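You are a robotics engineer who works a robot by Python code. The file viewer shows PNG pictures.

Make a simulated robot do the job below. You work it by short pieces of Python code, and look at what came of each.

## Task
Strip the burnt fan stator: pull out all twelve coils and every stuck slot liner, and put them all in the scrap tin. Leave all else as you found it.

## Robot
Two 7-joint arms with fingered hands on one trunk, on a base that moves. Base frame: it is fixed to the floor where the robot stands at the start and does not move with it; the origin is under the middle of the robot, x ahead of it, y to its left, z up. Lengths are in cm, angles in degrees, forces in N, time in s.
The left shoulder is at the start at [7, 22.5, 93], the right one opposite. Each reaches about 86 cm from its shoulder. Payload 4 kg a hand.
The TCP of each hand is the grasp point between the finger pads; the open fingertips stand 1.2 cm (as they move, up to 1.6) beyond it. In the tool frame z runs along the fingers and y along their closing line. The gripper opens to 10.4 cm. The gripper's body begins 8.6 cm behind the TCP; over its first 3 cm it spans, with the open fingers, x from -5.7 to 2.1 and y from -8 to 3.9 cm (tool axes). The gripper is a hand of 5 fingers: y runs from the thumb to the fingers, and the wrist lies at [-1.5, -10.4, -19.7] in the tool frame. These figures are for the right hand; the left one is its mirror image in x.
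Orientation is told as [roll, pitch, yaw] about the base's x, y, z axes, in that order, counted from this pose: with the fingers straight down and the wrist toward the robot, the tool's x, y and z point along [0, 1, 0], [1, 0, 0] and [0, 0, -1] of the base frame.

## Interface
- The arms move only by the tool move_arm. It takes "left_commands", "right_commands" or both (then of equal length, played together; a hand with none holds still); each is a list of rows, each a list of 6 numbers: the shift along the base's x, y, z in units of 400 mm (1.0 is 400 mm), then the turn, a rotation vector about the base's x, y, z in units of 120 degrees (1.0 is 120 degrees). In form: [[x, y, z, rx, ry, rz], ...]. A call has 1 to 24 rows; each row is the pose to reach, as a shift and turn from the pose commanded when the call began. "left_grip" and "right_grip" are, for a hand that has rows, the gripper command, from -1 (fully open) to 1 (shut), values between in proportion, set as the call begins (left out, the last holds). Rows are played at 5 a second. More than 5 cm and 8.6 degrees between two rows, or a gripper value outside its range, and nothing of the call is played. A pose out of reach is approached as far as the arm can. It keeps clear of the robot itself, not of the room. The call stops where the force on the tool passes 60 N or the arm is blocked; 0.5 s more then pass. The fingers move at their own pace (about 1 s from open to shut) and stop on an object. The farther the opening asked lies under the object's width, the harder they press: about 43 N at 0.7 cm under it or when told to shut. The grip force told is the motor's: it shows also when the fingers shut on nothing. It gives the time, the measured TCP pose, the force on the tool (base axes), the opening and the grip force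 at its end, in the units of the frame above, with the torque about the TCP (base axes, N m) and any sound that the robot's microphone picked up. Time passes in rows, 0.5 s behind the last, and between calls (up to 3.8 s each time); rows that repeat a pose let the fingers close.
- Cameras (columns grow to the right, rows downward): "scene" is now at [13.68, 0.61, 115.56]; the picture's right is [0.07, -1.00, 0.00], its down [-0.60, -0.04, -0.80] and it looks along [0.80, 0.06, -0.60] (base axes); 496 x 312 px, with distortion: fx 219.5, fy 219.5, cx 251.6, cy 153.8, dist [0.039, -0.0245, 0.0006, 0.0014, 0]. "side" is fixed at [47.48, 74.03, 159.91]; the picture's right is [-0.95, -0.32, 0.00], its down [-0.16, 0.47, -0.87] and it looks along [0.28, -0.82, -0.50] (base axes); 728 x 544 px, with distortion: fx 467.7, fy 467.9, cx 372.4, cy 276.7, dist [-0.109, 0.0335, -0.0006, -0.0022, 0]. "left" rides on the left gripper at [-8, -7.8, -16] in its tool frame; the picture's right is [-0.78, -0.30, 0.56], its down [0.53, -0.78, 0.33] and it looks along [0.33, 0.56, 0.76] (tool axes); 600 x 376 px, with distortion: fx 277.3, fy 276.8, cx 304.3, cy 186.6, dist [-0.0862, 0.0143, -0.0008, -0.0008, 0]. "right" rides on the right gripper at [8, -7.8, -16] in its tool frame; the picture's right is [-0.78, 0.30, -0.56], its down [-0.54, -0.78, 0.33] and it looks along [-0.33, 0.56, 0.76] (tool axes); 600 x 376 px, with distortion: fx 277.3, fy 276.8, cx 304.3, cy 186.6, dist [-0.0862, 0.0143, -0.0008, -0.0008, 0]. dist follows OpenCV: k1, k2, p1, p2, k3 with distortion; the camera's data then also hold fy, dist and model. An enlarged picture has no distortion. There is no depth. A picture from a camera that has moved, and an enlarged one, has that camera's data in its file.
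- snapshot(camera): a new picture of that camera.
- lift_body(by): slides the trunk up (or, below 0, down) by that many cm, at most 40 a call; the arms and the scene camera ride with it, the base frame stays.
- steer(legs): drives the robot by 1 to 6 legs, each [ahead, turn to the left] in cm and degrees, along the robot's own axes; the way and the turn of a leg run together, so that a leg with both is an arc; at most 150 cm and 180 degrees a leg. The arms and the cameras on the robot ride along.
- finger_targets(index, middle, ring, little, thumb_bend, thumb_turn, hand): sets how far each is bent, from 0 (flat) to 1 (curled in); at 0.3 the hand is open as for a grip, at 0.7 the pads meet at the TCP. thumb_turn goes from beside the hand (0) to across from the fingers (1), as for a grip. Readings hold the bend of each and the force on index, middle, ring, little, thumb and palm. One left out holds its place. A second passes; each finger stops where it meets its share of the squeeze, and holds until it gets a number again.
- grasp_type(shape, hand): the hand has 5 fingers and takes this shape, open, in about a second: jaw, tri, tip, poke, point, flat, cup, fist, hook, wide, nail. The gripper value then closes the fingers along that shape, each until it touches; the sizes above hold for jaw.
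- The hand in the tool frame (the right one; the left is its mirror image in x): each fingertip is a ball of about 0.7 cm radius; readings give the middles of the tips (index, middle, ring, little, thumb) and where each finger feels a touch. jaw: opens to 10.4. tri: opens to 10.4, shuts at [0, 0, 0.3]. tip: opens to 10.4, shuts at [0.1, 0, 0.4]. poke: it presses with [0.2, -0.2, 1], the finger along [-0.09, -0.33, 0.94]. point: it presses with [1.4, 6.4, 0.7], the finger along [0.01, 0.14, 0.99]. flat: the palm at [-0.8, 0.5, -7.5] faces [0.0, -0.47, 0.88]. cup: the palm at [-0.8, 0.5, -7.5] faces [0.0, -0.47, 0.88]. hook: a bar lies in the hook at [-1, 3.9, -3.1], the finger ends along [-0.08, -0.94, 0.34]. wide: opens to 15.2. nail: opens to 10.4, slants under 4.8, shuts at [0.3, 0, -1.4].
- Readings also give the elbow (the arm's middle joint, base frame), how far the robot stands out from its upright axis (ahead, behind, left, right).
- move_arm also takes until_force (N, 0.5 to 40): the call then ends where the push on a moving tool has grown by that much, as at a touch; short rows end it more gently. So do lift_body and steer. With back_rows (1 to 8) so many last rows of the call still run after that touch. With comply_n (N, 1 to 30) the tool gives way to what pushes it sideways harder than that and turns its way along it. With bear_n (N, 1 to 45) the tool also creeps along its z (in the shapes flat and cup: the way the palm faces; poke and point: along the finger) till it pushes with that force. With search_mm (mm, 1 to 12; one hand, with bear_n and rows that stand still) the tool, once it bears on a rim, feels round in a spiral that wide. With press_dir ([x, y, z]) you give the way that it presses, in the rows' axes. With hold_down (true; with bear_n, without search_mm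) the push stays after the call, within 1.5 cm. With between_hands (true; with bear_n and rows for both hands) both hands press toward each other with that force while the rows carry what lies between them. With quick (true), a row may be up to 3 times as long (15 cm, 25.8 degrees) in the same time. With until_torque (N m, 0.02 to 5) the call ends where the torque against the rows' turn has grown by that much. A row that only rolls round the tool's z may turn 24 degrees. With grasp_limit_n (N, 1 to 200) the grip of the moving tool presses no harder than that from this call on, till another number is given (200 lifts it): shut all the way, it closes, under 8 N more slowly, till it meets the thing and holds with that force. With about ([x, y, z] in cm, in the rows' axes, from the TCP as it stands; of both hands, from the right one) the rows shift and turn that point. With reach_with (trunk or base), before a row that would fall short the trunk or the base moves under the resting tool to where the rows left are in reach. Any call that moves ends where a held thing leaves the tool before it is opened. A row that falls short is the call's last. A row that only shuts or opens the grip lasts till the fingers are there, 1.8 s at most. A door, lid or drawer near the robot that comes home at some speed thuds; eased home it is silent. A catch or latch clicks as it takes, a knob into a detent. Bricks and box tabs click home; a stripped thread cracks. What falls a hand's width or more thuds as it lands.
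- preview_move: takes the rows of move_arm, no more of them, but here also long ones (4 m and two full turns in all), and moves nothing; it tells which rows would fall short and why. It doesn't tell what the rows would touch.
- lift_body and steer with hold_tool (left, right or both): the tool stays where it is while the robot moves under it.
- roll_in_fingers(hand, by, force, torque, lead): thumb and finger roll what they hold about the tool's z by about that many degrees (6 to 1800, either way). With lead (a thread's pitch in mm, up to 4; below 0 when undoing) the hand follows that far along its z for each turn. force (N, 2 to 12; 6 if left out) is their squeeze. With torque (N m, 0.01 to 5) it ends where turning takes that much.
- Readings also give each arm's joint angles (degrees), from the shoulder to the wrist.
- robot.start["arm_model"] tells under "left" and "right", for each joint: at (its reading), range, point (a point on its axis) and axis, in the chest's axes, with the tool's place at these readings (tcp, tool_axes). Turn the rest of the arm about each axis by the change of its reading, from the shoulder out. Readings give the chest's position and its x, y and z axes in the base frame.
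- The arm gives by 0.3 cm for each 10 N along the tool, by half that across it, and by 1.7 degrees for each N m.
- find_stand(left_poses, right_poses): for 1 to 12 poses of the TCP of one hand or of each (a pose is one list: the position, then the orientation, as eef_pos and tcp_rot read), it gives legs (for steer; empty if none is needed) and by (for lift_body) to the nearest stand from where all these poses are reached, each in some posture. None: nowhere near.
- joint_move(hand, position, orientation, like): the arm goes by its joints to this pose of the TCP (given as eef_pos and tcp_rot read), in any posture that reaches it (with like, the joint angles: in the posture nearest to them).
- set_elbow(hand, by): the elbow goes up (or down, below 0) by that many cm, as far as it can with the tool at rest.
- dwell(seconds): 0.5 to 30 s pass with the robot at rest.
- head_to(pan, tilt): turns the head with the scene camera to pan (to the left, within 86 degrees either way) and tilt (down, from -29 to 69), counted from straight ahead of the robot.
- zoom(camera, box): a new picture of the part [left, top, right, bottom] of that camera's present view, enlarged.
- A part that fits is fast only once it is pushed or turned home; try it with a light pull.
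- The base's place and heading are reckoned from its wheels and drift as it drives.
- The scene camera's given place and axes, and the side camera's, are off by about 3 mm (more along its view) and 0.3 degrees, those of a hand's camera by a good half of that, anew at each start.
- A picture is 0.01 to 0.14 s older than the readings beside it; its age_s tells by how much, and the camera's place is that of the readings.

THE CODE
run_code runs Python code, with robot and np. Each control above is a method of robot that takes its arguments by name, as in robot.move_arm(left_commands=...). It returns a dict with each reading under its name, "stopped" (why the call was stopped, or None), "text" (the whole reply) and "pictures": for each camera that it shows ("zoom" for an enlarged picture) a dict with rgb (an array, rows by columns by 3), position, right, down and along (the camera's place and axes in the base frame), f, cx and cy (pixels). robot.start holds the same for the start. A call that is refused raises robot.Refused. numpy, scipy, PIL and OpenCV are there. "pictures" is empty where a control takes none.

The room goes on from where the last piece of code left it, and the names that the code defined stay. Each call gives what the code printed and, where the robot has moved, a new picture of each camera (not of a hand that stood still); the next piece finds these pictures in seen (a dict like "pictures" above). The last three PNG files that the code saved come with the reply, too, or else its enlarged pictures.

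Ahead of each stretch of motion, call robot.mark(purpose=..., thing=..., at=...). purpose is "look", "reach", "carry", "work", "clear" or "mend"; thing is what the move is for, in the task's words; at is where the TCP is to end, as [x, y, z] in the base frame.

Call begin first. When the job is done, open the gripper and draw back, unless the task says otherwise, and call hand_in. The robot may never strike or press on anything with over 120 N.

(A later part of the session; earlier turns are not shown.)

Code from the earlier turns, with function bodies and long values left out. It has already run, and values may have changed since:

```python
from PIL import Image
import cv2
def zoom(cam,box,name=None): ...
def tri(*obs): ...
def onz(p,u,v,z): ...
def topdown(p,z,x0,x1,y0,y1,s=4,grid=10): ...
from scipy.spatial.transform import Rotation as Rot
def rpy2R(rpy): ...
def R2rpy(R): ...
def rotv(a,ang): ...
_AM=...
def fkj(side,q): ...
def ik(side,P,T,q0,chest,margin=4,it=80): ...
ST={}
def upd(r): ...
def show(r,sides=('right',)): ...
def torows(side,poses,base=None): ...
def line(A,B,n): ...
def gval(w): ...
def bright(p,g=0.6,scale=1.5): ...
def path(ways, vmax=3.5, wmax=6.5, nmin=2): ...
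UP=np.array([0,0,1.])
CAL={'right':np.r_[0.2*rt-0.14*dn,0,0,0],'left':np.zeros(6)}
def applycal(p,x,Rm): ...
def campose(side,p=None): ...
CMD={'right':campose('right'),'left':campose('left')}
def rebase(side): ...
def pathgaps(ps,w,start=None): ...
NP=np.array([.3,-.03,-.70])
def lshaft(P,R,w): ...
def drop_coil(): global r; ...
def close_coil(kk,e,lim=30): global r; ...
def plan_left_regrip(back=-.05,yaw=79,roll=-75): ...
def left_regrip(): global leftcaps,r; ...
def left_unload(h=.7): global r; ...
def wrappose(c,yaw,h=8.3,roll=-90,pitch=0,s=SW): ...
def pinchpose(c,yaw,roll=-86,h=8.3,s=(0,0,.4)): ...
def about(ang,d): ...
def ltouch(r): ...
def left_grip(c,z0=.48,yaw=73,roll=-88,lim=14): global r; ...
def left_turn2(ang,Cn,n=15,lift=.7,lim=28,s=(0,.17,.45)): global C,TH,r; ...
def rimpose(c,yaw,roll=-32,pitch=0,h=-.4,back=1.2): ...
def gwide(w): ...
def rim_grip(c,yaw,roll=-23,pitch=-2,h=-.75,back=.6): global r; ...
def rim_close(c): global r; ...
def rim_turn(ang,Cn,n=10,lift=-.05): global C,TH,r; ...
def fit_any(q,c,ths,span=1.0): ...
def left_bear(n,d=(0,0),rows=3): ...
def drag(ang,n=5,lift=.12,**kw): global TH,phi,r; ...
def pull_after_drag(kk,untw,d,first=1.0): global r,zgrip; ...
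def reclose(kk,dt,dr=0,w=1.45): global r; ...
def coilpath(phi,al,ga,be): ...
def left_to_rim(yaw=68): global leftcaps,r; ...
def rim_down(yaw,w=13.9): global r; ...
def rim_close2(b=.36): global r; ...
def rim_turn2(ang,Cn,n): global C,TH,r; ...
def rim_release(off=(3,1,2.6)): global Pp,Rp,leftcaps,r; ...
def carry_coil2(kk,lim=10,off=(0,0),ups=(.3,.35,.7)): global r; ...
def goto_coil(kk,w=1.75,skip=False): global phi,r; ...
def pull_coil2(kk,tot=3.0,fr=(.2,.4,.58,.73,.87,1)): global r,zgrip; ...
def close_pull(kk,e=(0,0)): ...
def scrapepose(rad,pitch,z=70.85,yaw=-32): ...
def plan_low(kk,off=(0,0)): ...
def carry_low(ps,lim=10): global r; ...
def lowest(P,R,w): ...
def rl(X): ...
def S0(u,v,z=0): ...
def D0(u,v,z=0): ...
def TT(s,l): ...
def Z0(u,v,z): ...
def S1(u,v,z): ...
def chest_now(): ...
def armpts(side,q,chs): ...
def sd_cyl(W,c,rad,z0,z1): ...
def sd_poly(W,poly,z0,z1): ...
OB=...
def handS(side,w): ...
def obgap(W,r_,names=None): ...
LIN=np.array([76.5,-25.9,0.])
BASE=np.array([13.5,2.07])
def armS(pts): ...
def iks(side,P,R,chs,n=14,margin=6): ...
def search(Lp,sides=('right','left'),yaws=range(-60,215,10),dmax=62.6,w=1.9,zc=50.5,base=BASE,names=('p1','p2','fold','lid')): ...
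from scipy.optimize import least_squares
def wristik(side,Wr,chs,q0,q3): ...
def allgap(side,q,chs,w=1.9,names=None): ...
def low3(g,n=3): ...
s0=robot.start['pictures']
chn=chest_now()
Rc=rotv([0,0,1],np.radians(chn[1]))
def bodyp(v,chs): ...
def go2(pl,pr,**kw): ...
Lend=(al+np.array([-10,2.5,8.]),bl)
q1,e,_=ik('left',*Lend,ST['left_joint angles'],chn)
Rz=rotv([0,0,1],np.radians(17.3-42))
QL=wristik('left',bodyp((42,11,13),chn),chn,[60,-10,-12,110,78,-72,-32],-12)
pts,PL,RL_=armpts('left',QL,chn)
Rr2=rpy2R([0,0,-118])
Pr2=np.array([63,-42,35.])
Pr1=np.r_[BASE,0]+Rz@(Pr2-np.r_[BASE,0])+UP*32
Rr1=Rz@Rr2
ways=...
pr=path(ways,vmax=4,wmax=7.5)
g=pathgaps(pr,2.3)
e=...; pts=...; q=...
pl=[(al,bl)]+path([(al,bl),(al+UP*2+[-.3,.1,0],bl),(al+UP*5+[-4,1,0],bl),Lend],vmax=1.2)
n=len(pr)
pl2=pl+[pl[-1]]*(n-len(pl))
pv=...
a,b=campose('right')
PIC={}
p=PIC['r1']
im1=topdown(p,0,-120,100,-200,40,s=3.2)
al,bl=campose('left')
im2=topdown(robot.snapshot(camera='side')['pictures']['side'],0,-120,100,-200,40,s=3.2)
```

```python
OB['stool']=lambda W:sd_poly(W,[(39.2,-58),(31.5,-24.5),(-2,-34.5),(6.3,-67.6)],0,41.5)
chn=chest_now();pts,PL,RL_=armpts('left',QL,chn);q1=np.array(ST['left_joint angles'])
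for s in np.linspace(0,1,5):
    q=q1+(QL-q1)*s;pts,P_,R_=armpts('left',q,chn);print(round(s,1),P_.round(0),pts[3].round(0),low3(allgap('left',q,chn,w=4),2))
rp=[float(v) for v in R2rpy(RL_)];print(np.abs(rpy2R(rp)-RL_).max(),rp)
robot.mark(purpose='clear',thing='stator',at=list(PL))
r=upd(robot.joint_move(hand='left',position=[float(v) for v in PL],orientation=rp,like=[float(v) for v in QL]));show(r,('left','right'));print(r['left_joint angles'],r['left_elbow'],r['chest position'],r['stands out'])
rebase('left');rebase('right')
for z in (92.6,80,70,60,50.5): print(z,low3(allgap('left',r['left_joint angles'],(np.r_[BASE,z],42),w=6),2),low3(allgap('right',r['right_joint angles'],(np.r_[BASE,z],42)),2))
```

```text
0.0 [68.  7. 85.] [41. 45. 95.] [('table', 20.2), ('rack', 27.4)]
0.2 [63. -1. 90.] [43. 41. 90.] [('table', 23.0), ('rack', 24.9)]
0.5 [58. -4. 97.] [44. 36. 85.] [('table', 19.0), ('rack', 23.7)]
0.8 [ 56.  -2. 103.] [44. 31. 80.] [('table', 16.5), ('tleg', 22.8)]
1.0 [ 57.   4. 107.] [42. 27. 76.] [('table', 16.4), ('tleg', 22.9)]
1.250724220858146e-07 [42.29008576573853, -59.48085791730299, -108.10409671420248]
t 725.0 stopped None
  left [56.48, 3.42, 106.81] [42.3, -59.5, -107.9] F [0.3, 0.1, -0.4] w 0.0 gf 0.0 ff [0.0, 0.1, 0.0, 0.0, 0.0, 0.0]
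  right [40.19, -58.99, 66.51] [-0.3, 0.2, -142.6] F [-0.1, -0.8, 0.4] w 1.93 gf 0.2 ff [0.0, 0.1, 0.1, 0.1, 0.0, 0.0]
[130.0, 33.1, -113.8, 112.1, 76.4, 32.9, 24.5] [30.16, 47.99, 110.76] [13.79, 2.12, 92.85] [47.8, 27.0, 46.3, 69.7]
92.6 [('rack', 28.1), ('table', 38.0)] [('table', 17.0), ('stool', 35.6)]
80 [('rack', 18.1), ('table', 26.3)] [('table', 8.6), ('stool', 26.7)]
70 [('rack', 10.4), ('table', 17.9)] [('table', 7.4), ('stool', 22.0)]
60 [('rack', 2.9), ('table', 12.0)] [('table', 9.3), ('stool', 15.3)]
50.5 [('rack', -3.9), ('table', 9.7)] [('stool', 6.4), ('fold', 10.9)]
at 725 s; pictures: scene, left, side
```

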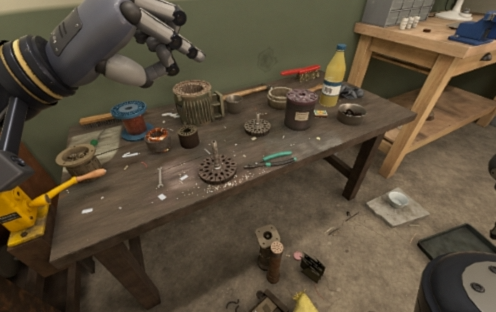

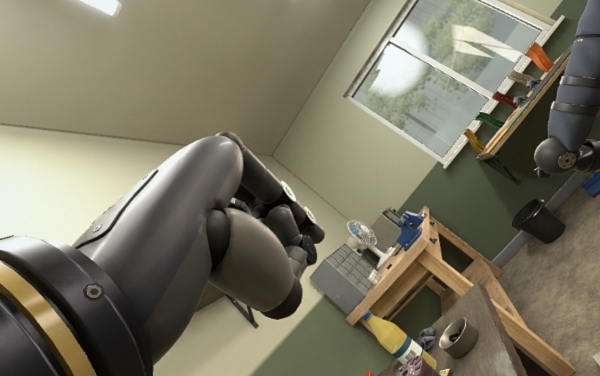

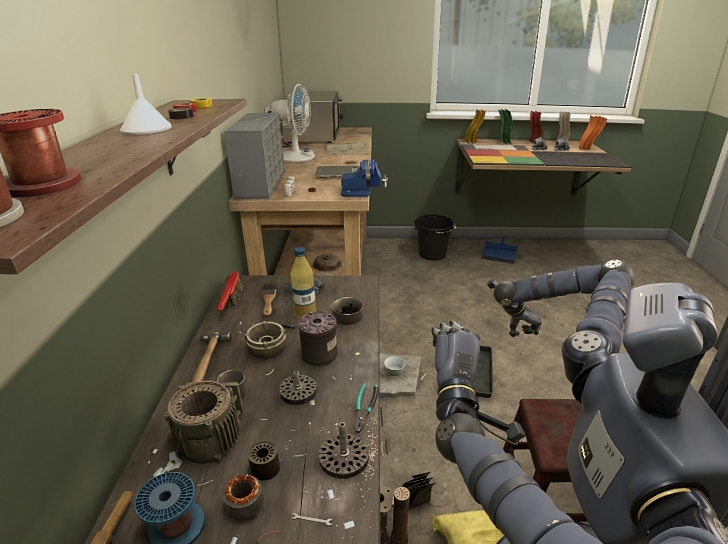

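```python
chn=chest_now();q0=np.array(ST['left_joint angles']);_,PL,RL_=armpts('left',q0,chn)
def swivel(side,q0,q3,P,R,chs):
    def f(x):
        q=np.insert(x,2,q3);_,P_,R_=armpts(side,q,chs);return np.r_[P_-P,Rot.from_matrix(R_@R.T).as_rotvec()*20]
    s=least_squares(f,np.delete(q0,2));return np.insert(s.x,2,q3),np.abs(s.fun).max()
for rng_ in ((-120,-128,-136,-144),(-90,-60,-40,-25,-12)):
    q=q0
    for q3 in rng_:
        q,e=swivel('left',q,q3,PL,RL_,chn);pts=armpts('left',q,chn)[0];print(q.round(0),round(e,2),'elbow dz',round(pts[3][2]-ST['left_elbow'][2],1),low3(allgap('left',q,(np.r_[BASE,50.5],42),w=6),2))
```

```text
[ 135.   31. -120.  112.   81.   38.   23.] 0.0 elbow dz 2.0 [('rack', -2.1), ('table', 9.7)]
[ 141.   27. -128.  112.   86.   45.   22.] 0.0 elbow dz 4.8 [('rack', 0.2), ('table', 9.7)]
[ 147.   22. -136.  112.   91.   53.   21.] 0.0 elbow dz 7.5 [('rack', 2.7), ('table', 9.7)]
[ 153.   16. -144.  112.   96.   62.   22.] 0.0 elbow dz 10.0 [('rack', 5.8), ('table', 9.7)]
[110.  37. -90. 112.  48.  17.  44.] 0.0 elbow dz -8.4 [('rack', -9.1), ('table', 9.7)]
[ 85.  31. -60. 112. -48.  17. 128.] 0.0 elbow dz -19.3 [('rack', -11.9), ('table', 9.7)]
[ 70.  19. -40. 112. -78.  34. 148.] 0.0 elbow dz -27.3 [('rack', -7.0), ('table', 9.7)]
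[ 60.   4. -25. 112. -91.  53. 150.] 0.0 elbow dz -32.6 [('rack', 0.5), ('table', 9.7)]
[  55.  -13.  -12.  112. -102.   72.  148.] 0.0 elbow dz -34.9 [('table', 9.7), ('rack', 10.0)]
at 725 s; pictures: none, as the robot has not moved
```

```python
robot.mark(purpose='clear',thing='stator',at=list(PL))
r=upd(robot.set_elbow(hand='left',by=-35));show(r,('left',));print(r['text'][:300]);print(r['left_joint angles'],r['left_elbow'],r['chest position'],r['stands out'])
rebase('left');rebase('right')
for z in (70,60,50.5): print(z,low3(allgap('left',r['left_joint angles'],(np.r_[BASE,z],42),w=6),2))
```

```text
t 727.4 stopped None
  left [56.55, 3.56, 106.62] [42.0, -59.7, -107.7] F [-0.5, -0.3, -0.4] w 0.0 gf 0.1 ff [0.0, 0.1, 0.0, 0.0, 0.1, 0.1]
t: 727.4
left_eef_pos: [56.55, 3.56, 106.62]
left_tcp_rot: [42.0, -59.7, -107.7]
left_wrist_force: [-0.5, -0.3, -0.4]
left_ft_torque: [-0.03, 0.01, 0.0]
left_grip_width: 0.0
left_grip_force: 0.1
left_shape: poke
left_bend: [0.71, 0.93, 0.95, 0.96, 1.0, 1.0]
left_finger forces: [0.0, 0.1, 0.0, 0.0, 0
[88.8, 32.4, -64.1, 112.0, -37.0, 14.9, 119.0] [36.47, 49.9, 92.78] [13.92, 2.15, 92.62] [47.5, 27.0, 46.0, 69.6]
70 [('rack', 0.9), ('table', 18.0)]
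60 [('rack', -8.8), ('table', 12.0)]
50.5 [('rack', -12.4), ('table', 9.7)]
at 727 s; pictures: scene, side
```

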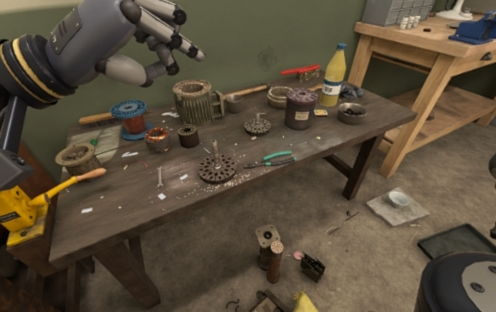

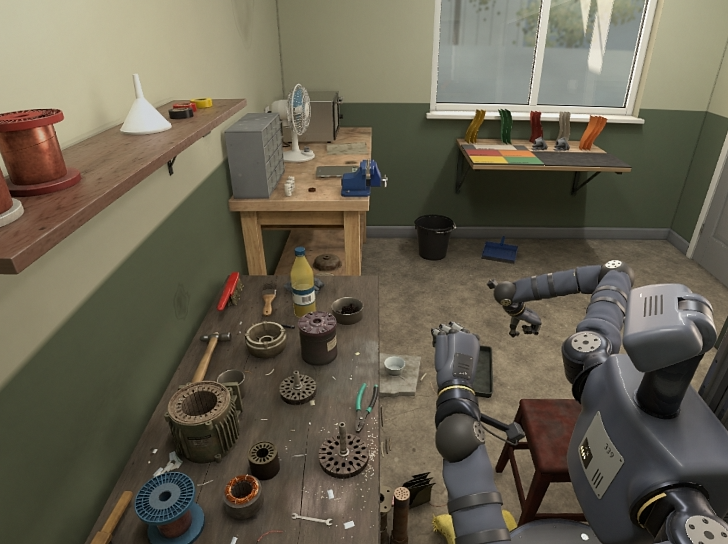

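```python
print(r['text'][-300:])
r=upd(robot.set_elbow(hand='left',by=-17));show(r,('left',));print(r['text'][-200:]);print(r['left_joint angles'],r['left_elbow'],r['chest position'],r['stands out'])
rebase('left');rebase('right')
for z in (70,60,50.5): print(z,low3(allgap('left',r['left_joint angles'],(np.r_[BASE,z],42),w=6),2))
```

```text
, 98.1]
trunk travel left (down, up): [-42.3, 51.7]
robot x, y, heading: [13.72, 2.0, 17.3]
stands out: [47.5, 27.0, 46.0, 69.6]
chest position: [13.92, 2.15, 92.62]
chest axes: [[0.955, 0.2967, -0.0005], [-0.2967, 0.955, 0.0003], [0.0005, -0.0002, 1.0]]
head pan, tilt: [-28.0, 40.0]
stops so far: 1
t 729.5 stopped None
  left [56.54, 3.59, 106.62] [42.1, -59.6, -107.7] F [0.6, 0.5, 0.7] w 0.0 gf 0.0 ff [0.0, 0.1, 0.0, 0.1, 0.0, 0.1]
ut: [46.6, 27.0, 30.8, 69.6]
chest position: [13.83, 2.05, 92.69]
chest axes: [[0.955, 0.2967, -0.0002], [-0.2967, 0.955, -0.0002], [0.0001, 0.0002, 1.0]]
head pan, tilt: [-28.0, 40.0]
stops so far: 1
[55.9, -7.7, -15.6, 112.0, -99.0, 66.5, 149.0] [42.08, 29.18, 75.88] [13.83, 2.05, 92.69] [46.6, 27.0, 30.8, 69.6]
70 [('rack', 7.2), ('table', 17.9)]
60 [('rack', 7.2), ('table', 11.9)]
50.5 [('rack', 7.2), ('table', 9.6)]
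at 729 s; pictures: scene, side
```

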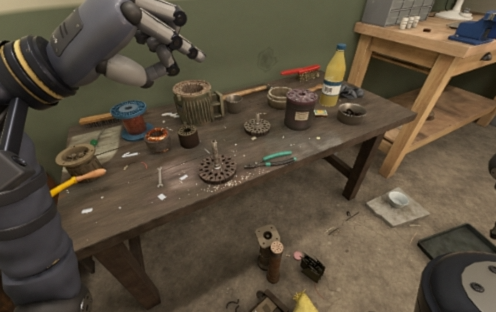

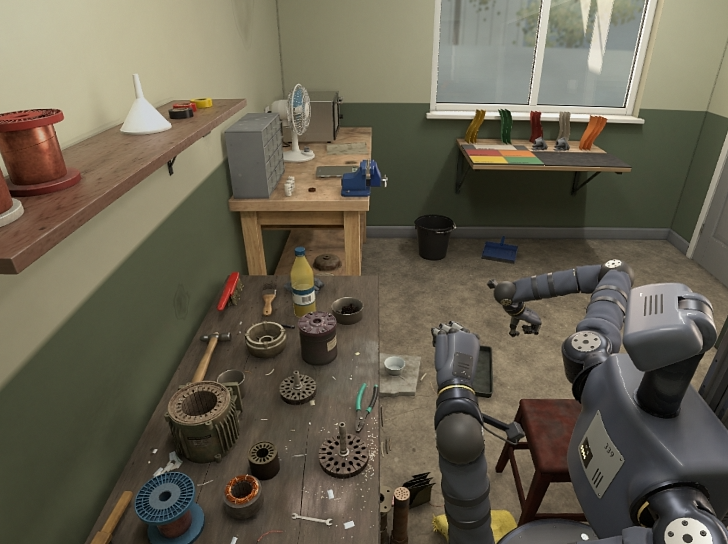

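```python
zc_=zoom('scene',[338,209,360,227]);qC0=applycal(zc_,CAL['scene'],np.eye(3));bright(zc_,g=.6,scale=1.6).save('c.png')
PIC['s0']=applycal(robot.snapshot(camera='scene')['pictures']['scene'],CAL['scene'],np.eye(3))
robot.mark(purpose='mend',thing='slot liner',at=list(Pr2+UP*32))
r=upd(robot.steer(legs=[[0,26]]));show(r,('left','right'));print(r['robot x, y, heading'],r['chest position'],r['right_joint angles'],r['right_elbow'],r['left_elbow'])
r=upd(robot.head_to(pan=-66,tilt=48));print(r['head pan, tilt'])
rebase('left');rebase('right');chn=chest_now();print(chn)
for z in (80,70,60.6): print(z,low3(allgap('left',r['left_joint angles'],(np.r_[chn[0][:2],z],chn[1]),w=6),2),low3(allgap('right',r['right_joint angles'],(np.r_[chn[0][:2],z],chn[1])),3))
```

```text
t 731.8 stopped stopped in leg 1: the robot was blocked (the scanner: something stands in the base's way); the commanded pose is now the measured one
  left [56.53, 4.58, 106.72] [42.1, -59.5, -106.5] F [-0.3, -0.7, -1.2] w 0.0 gf 0.1 ff [0.0, 0.0, 0.1, 0.1, 0.0, 0.0]
  right [41.58, -58.14, 66.68] [-0.2, 0.4, -141.0] F [-0.3, -0.7, 0.8] w 1.93 gf 0.0 ff [0.0, 0.1, 0.0, 0.1, 0.0, 0.0]
[13.64, 1.8, 18.6] [13.83, 2.02, 92.69] [71.1, 126.7, -95.3, 109.7, -107.9, 96.7, -35.5] [20.35, -48.81, 98.51] [41.4, 30.1, 76.25]
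[-65.9, 48.0]
(array([13.83,  2.02, 92.69]), np.float64(18.699483778627894))
80 [('table', 12.1), ('tleg', 17.4)] [('stool', 13.4), ('table', 33.6), ('sack', 45.4)]
70 [('table', 9.9), ('rack', 14.7)] [('stool', 3.8), ('table', 32.6), ('sack', 36.7)]
60.6 [('table', 8.6), ('rack', 13.8)] [('stool', -2.6), ('sack', 28.8), ('fold', 32.0)]
at 733 s; pictures: scene, right, left, side, c.png
```

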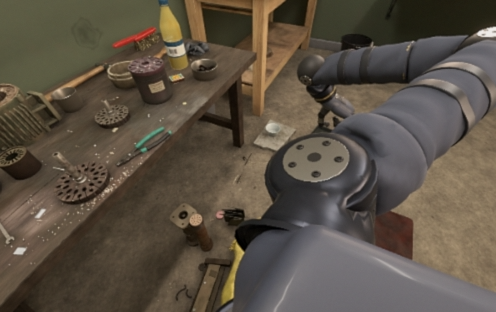

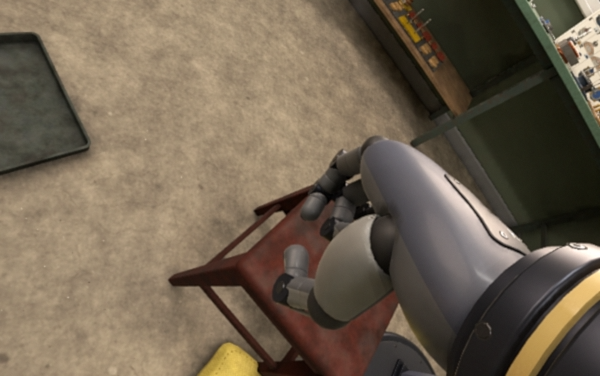

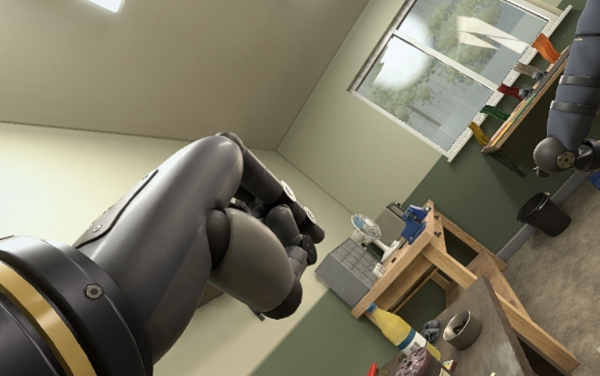

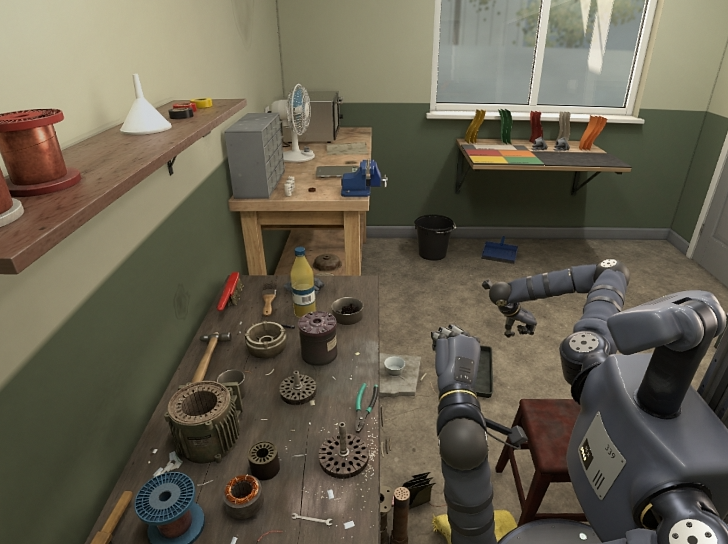

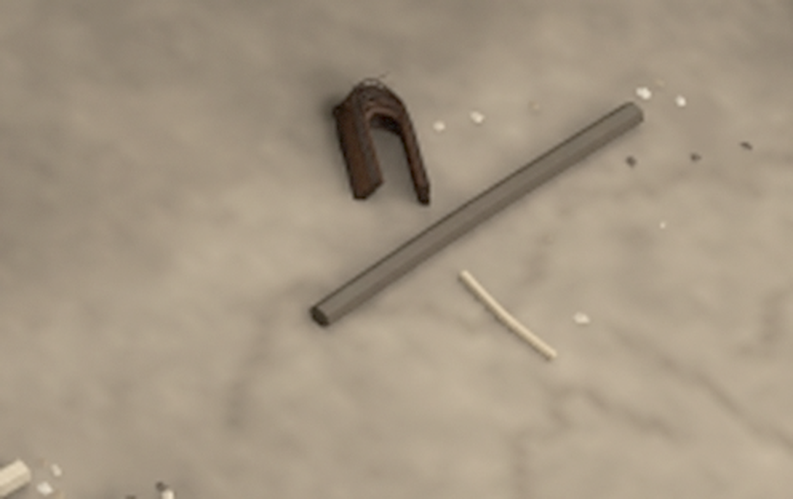

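```python
print(r['text'][-400:])
robot.mark(purpose='look',thing='slot liner',at=list(CMD['right'][0]))
r=upd(robot.head_to(pan=-15,tilt=69))
PIC['s1']=applycal(robot.snapshot(camera='scene')['pictures']['scene'],CAL['scene'],np.eye(3));p=PIC['s1'];print(p['position'])
bright(p,g=.6,scale=2.4).save('a.png')
im=topdown(p,0,-20,110,-70,70,s=6)
c=(int((70-ST['robot x, y, heading'][1])*6),int((110-ST['robot x, y, heading'][0])*6));cv2.circle(im,c,int(26.5*6),(255,0,0),1)
Image.fromarray((255*(im/255.)**.6).astype(np.uint8)).save('b.png')
```

```text
right_joint angles: [71.1, 126.7, -95.3, 109.7, -107.9, 96.7, -35.5]
right_elbow: [20.35, -48.81, 98.51]
trunk travel left (down, up): [-42.2, 51.8]
robot x, y, heading: [13.64, 1.8, 18.6]
stands out: [46.5, 27.0, 30.8, 69.6]
chest position: [13.83, 2.02, 92.69]
chest axes: [[0.9472, 0.3206, -0.0001], [-0.3206, 0.9472, 0.0002], [0.0002, -0.0002, 1.0]]
head pan, tilt: [-65.9, 48.0]
stops so far: 2
[ 24.05104544   4.23393881 111.30846544]
at 735 s; pictures: scene, side, a.png, b.png
```

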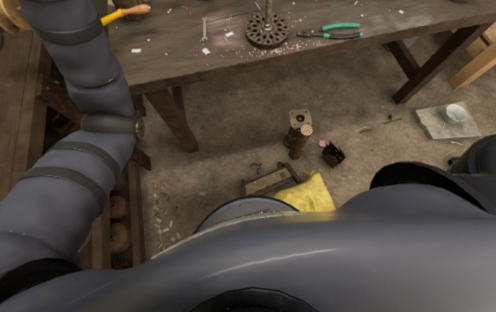

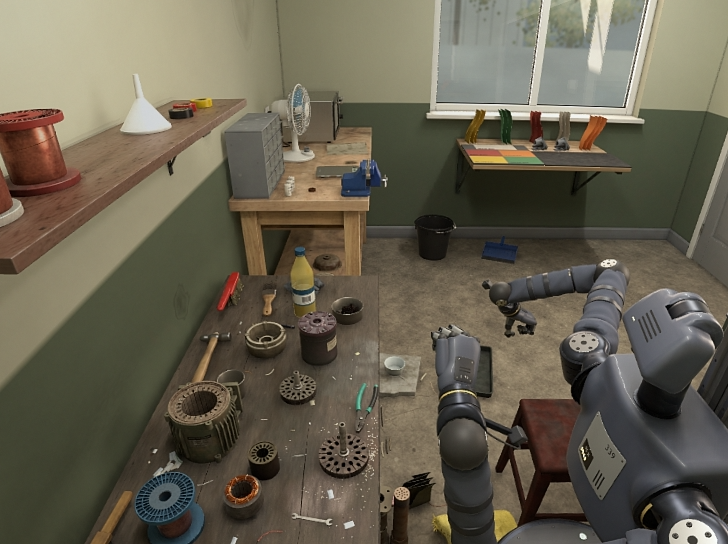

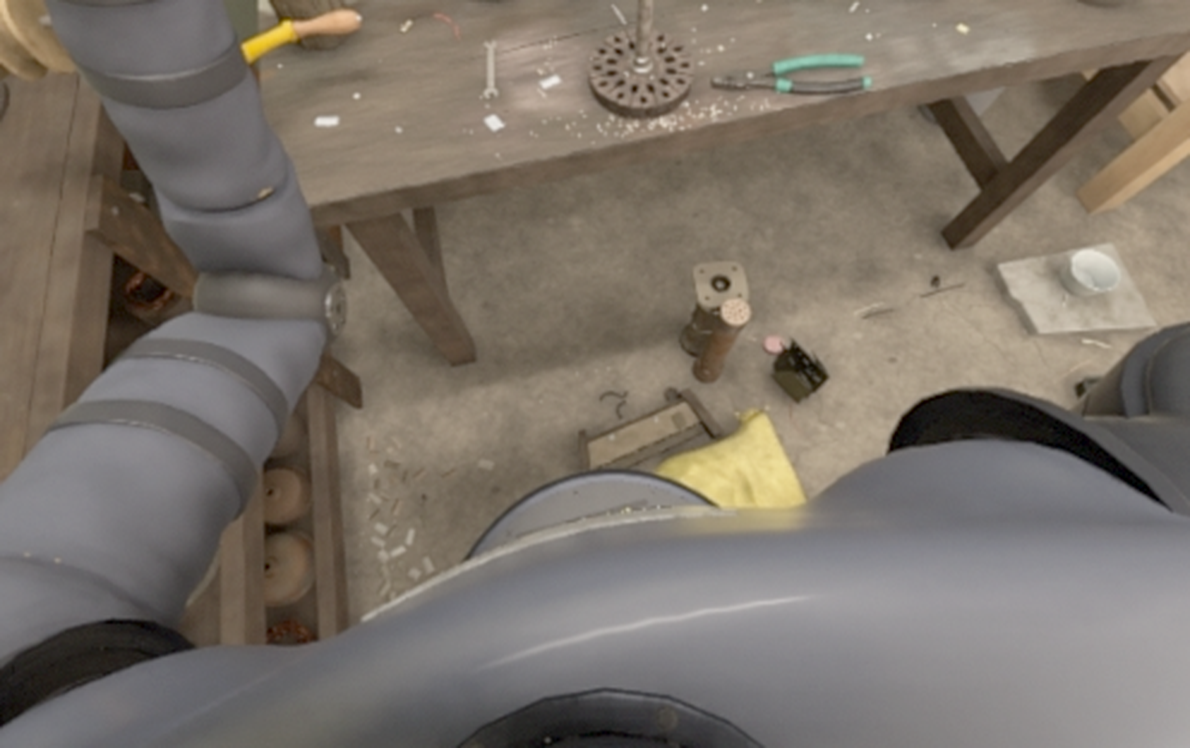

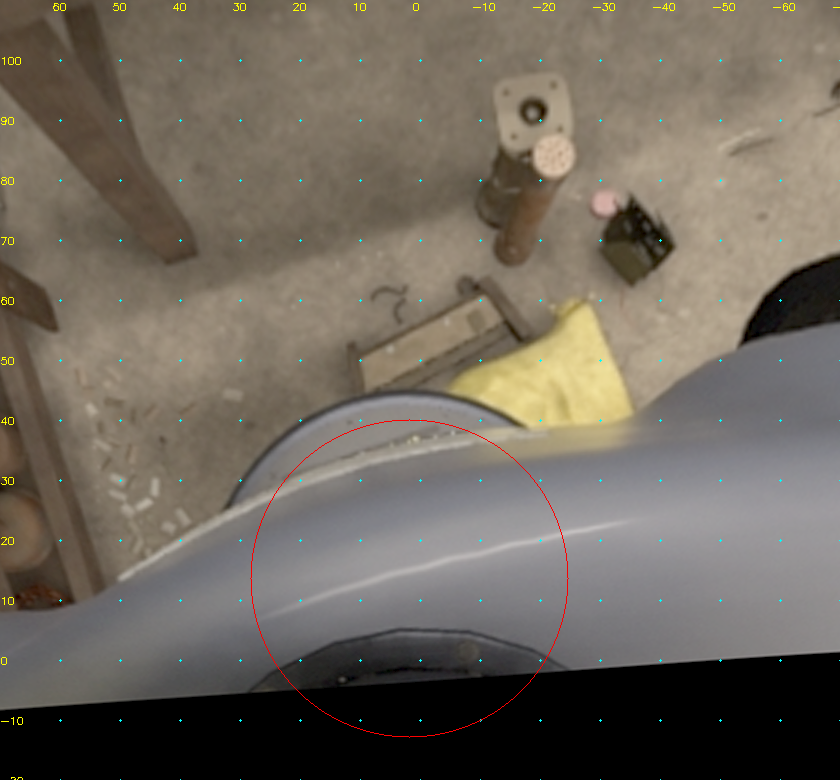

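```python
ims=[]
for k in ('left','right'):
    im=topdown(s0[k],0,-10,90,-65,55,s=6)
    c=(int((55-1.8)*6),int((90-13.64)*6));cv2.circle(im,c,int(27*6),(255,0,0),1);ims.append((255*(im/255.)**.6).astype(np.uint8))
Image.fromarray(np.hstack(ims)).save('a.png')
bright(zoom('side',[410,470,600,544]),g=.6,scale=1.8).save('b.png')
a,b=campose('right');bright(zoom('right',[180,280,450,376]),g=.5,scale=2).save('c.png')
```

```text
at 735 s; pictures: a.png, b.png, c.png
```

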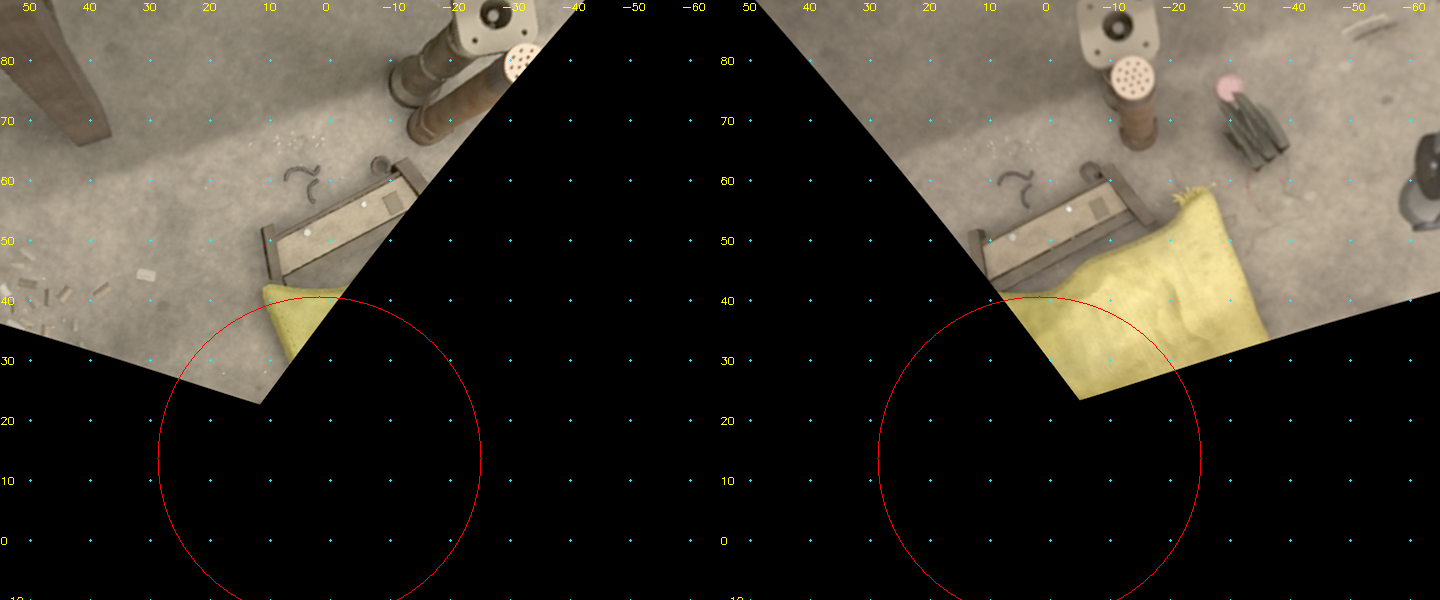

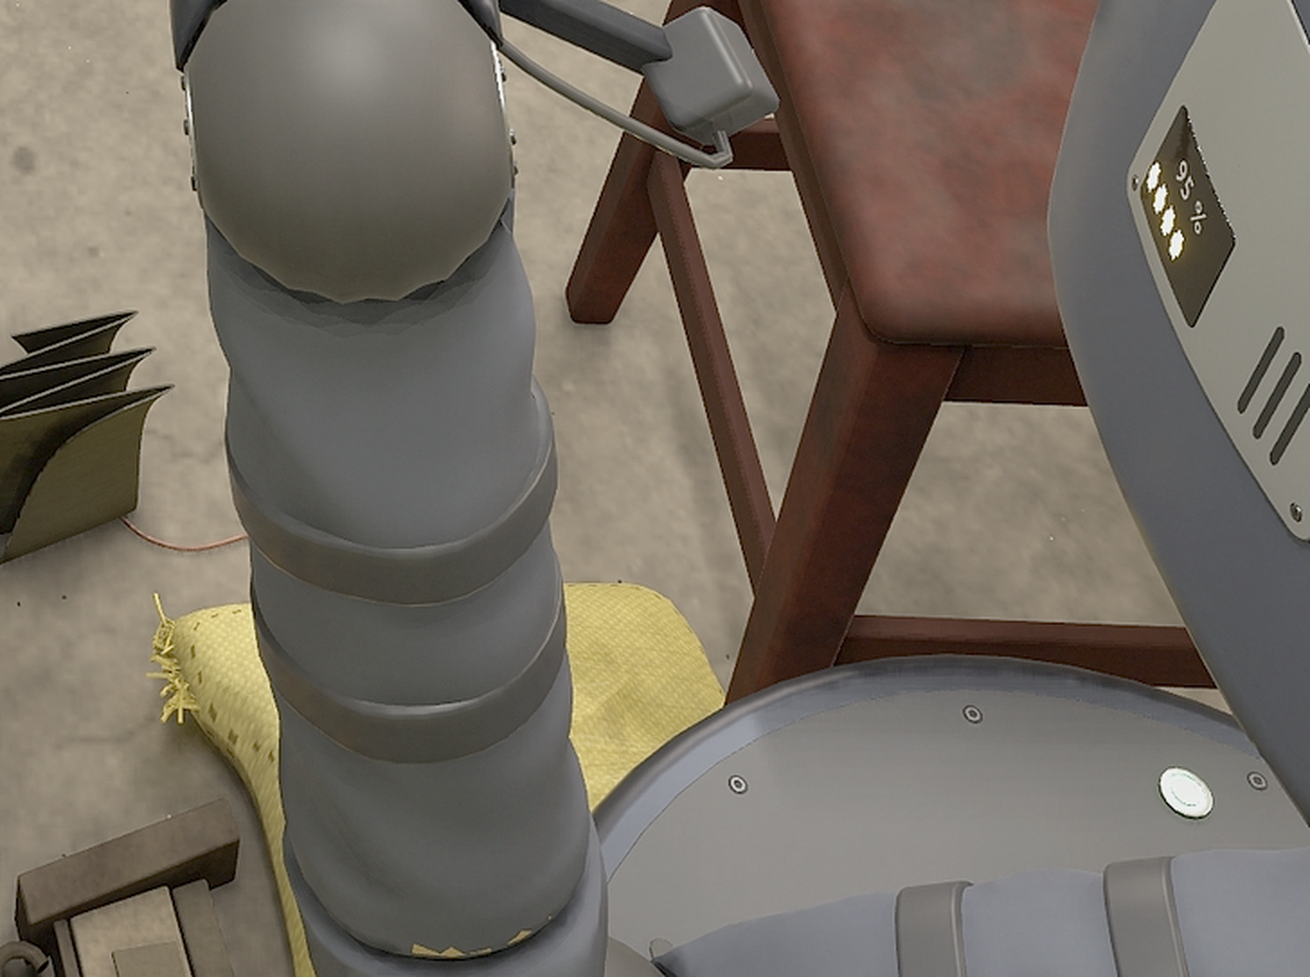

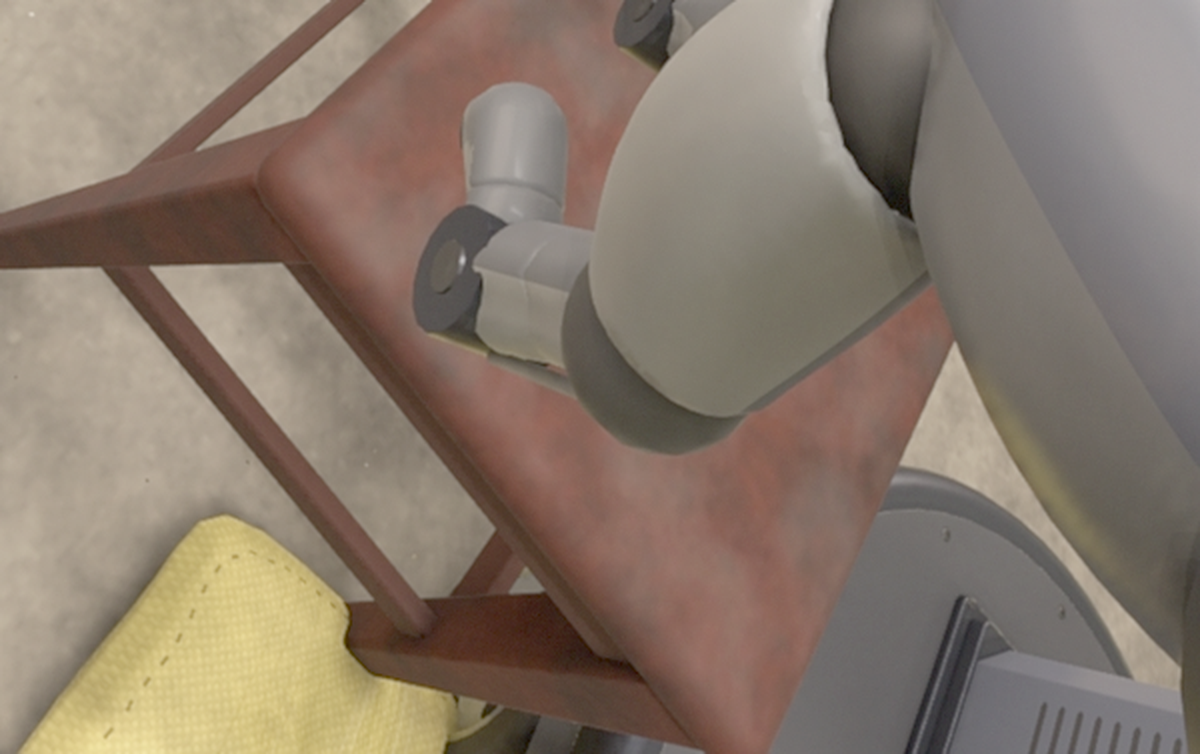

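```python
a,b=campose('right');q=applycal(zoom('right',[180,280,450,376]),CAL['right'],b)
for z in (0,2,4): print(z,[onz(q,u/2,v/2,z).round(1).tolist() for u,v in [(350,605),(346,638),(372,674)]])
print('base edge',[round(float(np.hypot(*(onz(q,u/2,v/2,25)[:2]-[13.7,1.9]))),1) for u,v in [(905,468),(1030,525),(1125,670)]])
for k,pts_ in (('left',[(265,228),(272,283),(408,160)]),('right',[(975-720,232),(985-720,278),(1108-720,165),(1158-720,220)])):
    print(k,[(round(90-v/6,1),round(55-u/6,1)) for u,v in pts_])
pl_=s0['left'];print('drawer',[onz(pl_,u*600/728,v*376/456,z).round(1).tolist() for u,v,z in [(630,317,3),(663,347,3),(700,222,3)]])
pr_=s0['right'];print('drawer',[onz(pr_,(u-728)*600/728,v*376/456,z).round(1).tolist() for u,v,z in [(883,340,3),(880,287,3),(738,285,3)]])
```

```text
0 [[26.3, -25.7, 0.0], [27.4, -24.2, -0.0], [26.7, -21.3, 0.0]]
2 [[27.0, -26.5, 2.0], [28.0, -25.1, 2.0], [27.3, -22.2, 2.0]]
4 [[27.6, -27.4, 4.0], [28.6, -25.9, 4.0], [28.0, -23.1, 4.0]]
base edge [26.3, 26.4, 26.0]
left [(52.0, 10.8), (42.8, 9.7), (63.3, -13.0)]
right [(51.3, 12.5), (43.7, 10.8), (62.5, -9.7), (53.3, -18.0)]
drawer [[51.3, 11.8, 3.0], [43.4, 10.0, 3.0], [61.9, -11.6, 3.0]]
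drawer [[52.9, -17.6, 3.0], [63.1, -10.4, 3.0], [50.3, 12.7, 3.0]]
at 735 s; pictures: 2718_zoom.png
```

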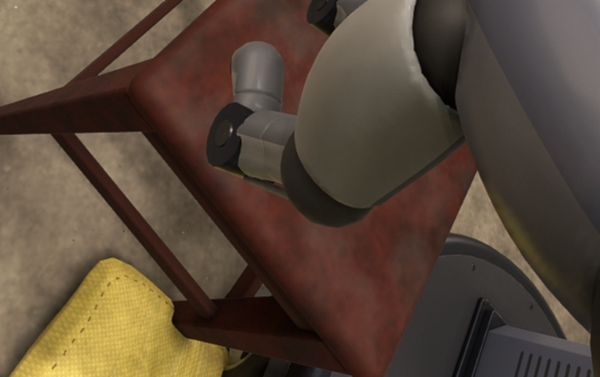

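```python
robot.mark(purpose='mend',thing='slot liner',at=list(Pr2+UP*32))
r=upd(robot.steer(legs=[[2.6,24]]));show(r,('right',));print(r['robot x, y, heading'],r['chest position'])
```

```text
t 737.2 stopped stopped in leg 1: the robot was blocked (the scanner: something stands in the base's way); the commanded pose is now the measured one
  right [42.45, -57.77, 66.57] [-0.1, 0.4, -140.3] F [-0.6, 0.0, 0.4] w 1.93 gf 0.0 ff [0.0, 0.0, 0.0, 0.0, 0.0, 0.1]
[13.81, 2.28, 19.8] [13.94, 2.18, 92.56]
at 737 s; pictures: scene, right, left, side
```

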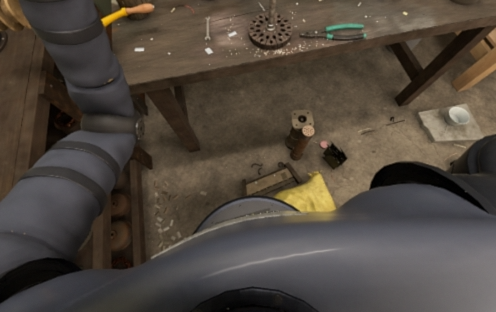

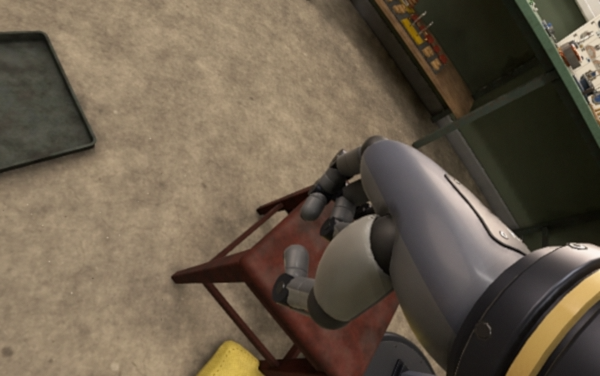

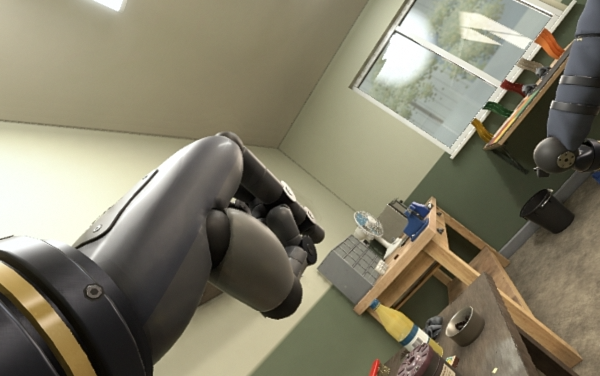

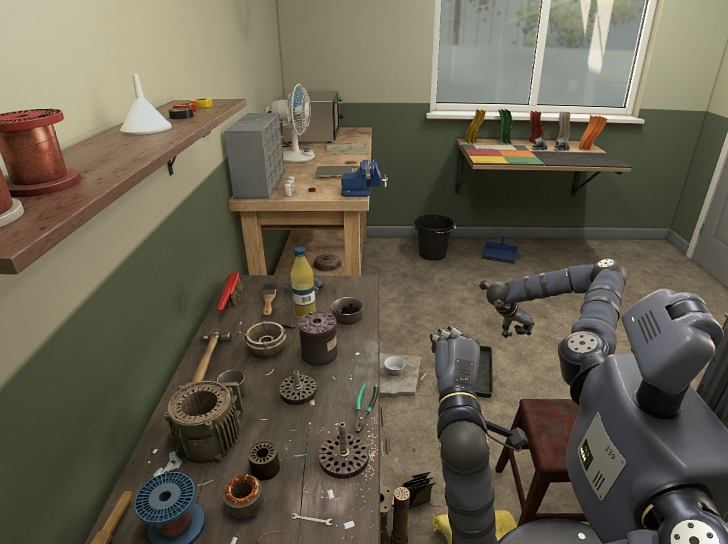

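```python
def search2(Lp,bxy,h,yaws,dmax=63.0,w=1.9,zc=50.4,bes=(-6,-3,0,3,5,7),names=('p1','p2','fold','lid')):
    sh=np.r_[bxy,zc]+rotv([0,0,1],np.radians(h))@np.array([7,-22.5,0]);out=[];S,r_=handS('right',w)
    for yaw in yaws:
        best=None
        for be in bes:
            for ga in range(-36,25,4):
                R=rpy2R([ga,be,yaw]);P=Lp+UP*.05-R@NP;Wr=P+R@np.array([-1.5,-10.4,-19.7]);d=np.linalg.norm(Wr-sh)
                if d>dmax: continue
                W=P+S@R.T;fl_=(W[:,2]-r_).min()
                if fl_<-.2: continue
                g=obgap(W,r_,names);m=min(v+(1.2 if k=='lid' else 0) for k,v in g.items());sc=m-abs(be+2)*.02-abs(ga)*.015
                if best is None or sc>best[0]: best=(round(sc,2),yaw,be,ga,round(float(d),1),round(float(fl_),2),g)
        if best: out.append(best)
    out.sort(key=lambda x:-x[0]);return out
for bxy,h in (((13.94,2.18),19.8),((13.94,2.18),27),((13,4),40),((14.6,5.4),45)):
    print(bxy,h)
    for o in search2(LIN,np.array(bxy),h,range(-20,200,10))[:3]: print('   ',o)
rg=_AM['right']['rg'];print([round(float(np.linalg.norm(fkj('right',np.array([60,50,-100,q4,0,60,0.]))[3][5]-fkj('right',np.array([60,50,-100,q4,0,60,0.]))[3][1])),1) for q4 in (2,10,20,25,30,36)])
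```

```text
(13.94, 2.18) 19.8
    (1.4, 130, 7, -8, 62.9, -0.13, {'p2': 3.8, 'p1': 2.2, 'fold': 2.0, 'lid': 0.5})
    (1.06, 120, 7, -4, 62.8, -0.12, {'p2': 3.7, 'p1': 2.3, 'fold': 1.3, 'lid': 0.1})
    (0.88, 140, 7, -16, 62.8, -0.17, {'p2': 4.3, 'p1': 2.9, 'fold': 1.3, 'lid': 0.9})
(13.94, 2.18) 27
    (1.94, 140, 5, -8, 62.9, -0.01, {'p2': 4.2, 'p1': 2.4, 'fold': 2.3, 'lid': 1.0})
    (1.6, 130, 5, -4, 62.8, 0.0, {'p2': 3.8, 'p1': 2.1, 'fold': 2.6, 'lid': 0.6})
    (1.56, 150, 7, -4, 62.9, -0.12, {'p2': 4.6, 'p1': 1.8, 'fold': 2.3, 'lid': 1.5})
(13, 4) 40
    (1.94, 140, 5, -8, 62.9, -0.01, {'p2': 4.2, 'p1': 2.4, 'fold': 2.3, 'lid': 1.0})
    (1.62, 170, 7, 0, 62.3, -0.11, {'p2': 3.5, 'p1': 1.8, 'fold': 1.8, 'lid': 2.0})
    (1.6, 130, 5, -4, 62.8, 0.0, {'p2': 3.8, 'p1': 2.1, 'fold': 2.6, 'lid': 0.6})
(14.6, 5.4) 45
    (1.98, 140, 3, -8, 62.8, 0.09, {'p2': 4.3, 'p1': 2.5, 'fold': 2.3, 'lid': 1.0})
    (1.76, 130, 5, 0, 62.5, 0.01, {'p2': 3.8, 'p1': 1.9, 'fold': 3.0, 'lid': 0.7})
    (1.7, 150, 5, -4, 62.4, 0.0, {'p2': 4.6, 'p1': 1.9, 'fold': 2.3, 'lid': 1.5})
[64.1, 64.1, 63.7, 63.4, 62.9, 62.1]
at 737 s; pictures: none, as the robot has not moved
```

```python
OB['stool']=lambda W:sd_poly(W,[(39.2,-58),(29,-22.3),(-3.5,-31.5),(6.3,-67.6)],0,41.5)
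OB['sack']=lambda W:sd_poly(W,[(60,-25),(33,-40),(25,-25),(48,-16)],0,5)
OB['crate']=lambda W:sd_poly(W,[(64,-11),(52,-19),(42,11),(52,13)],0,6)
a,b=rebase('right');chn=chest_now();DZ=ST['trunk travel left (down, up)'][0];print(DZ,chn)
P1=np.array([62,-36,67.]);R1=rpy2R([0,0,-180])
for yaw,be,ga in ((130,7,-8),(130,5,-8),(132,3,-10),(130,3,-6),(130,0,-8)):
    Rf=rpy2R([ga,be,yaw]);Pf=LIN+UP*.05-Rf@NP
    ps=line((a,b),(P1,R1),5)+line((P1,R1),(Pf+UP*(-DZ+12),Rf),6)+line((Pf+UP*(-DZ+12),Rf),(Pf+UP*(-DZ),Rf),6)
    pv=robot.preview_move(right_commands=torows('right',ps,CMD['right']))['text']
    sh=np.r_[chn[0][:2],chn[0][2]+DZ]+rotv([0,0,1],np.radians(chn[1]))@np.array([7,-22.5,0]);S,r_=handS('right',1.9)
    print(yaw,be,ga,round(float(np.linalg.norm(Pf+Rf@np.array([-1.5,-10.4,-19.7])-sh)),1),obgap(Pf+S@Rf.T,r_,('p1','p2','fold','lid')),pv.split('\n')[0][:260])
```

```text
-42.2 (array([13.94,  2.18, 92.56]), np.float64(19.4206477604032))
130 7 -8 62.9 {'p2': 3.8, 'p1': 2.2, 'fold': 2.0, 'lid': 0.5} every row is in reach
130 5 -8 63.6 {'p2': 3.9, 'p1': 2.4, 'fold': 2.3, 'lid': 0.5} every row is in reach
132 3 -10 64.1 {'p2': 4.0, 'p1': 2.7, 'fold': 2.5, 'lid': 0.6} every row is in reach
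130 3 -6 64.6 {'p2': 4.0, 'p1': 2.5, 'fold': 2.8, 'lid': 0.6} right hand would fall short: row 17 (row 17: the arm is stretched; short by 0.7 cm and 0.0 degrees; the last pose is in reach with the trunk moved by -15.0 cm; with reach_with the robot looks for a place from which the rows are in reach)
130 0 -8 65.2 {'p2': 4.1, 'p1': 3.0, 'fold': 2.8, 'lid': 0.5} right hand would fall short: row 16, 17 (row 16: the arm is stretched; short by 0.7 cm and 0.0 degrees; the last pose is in reach with the trunk moved by -15.0 cm; with reach_with the robot looks for a place from which the rows are in reach)
at 737 s; pictures: scene, side
```

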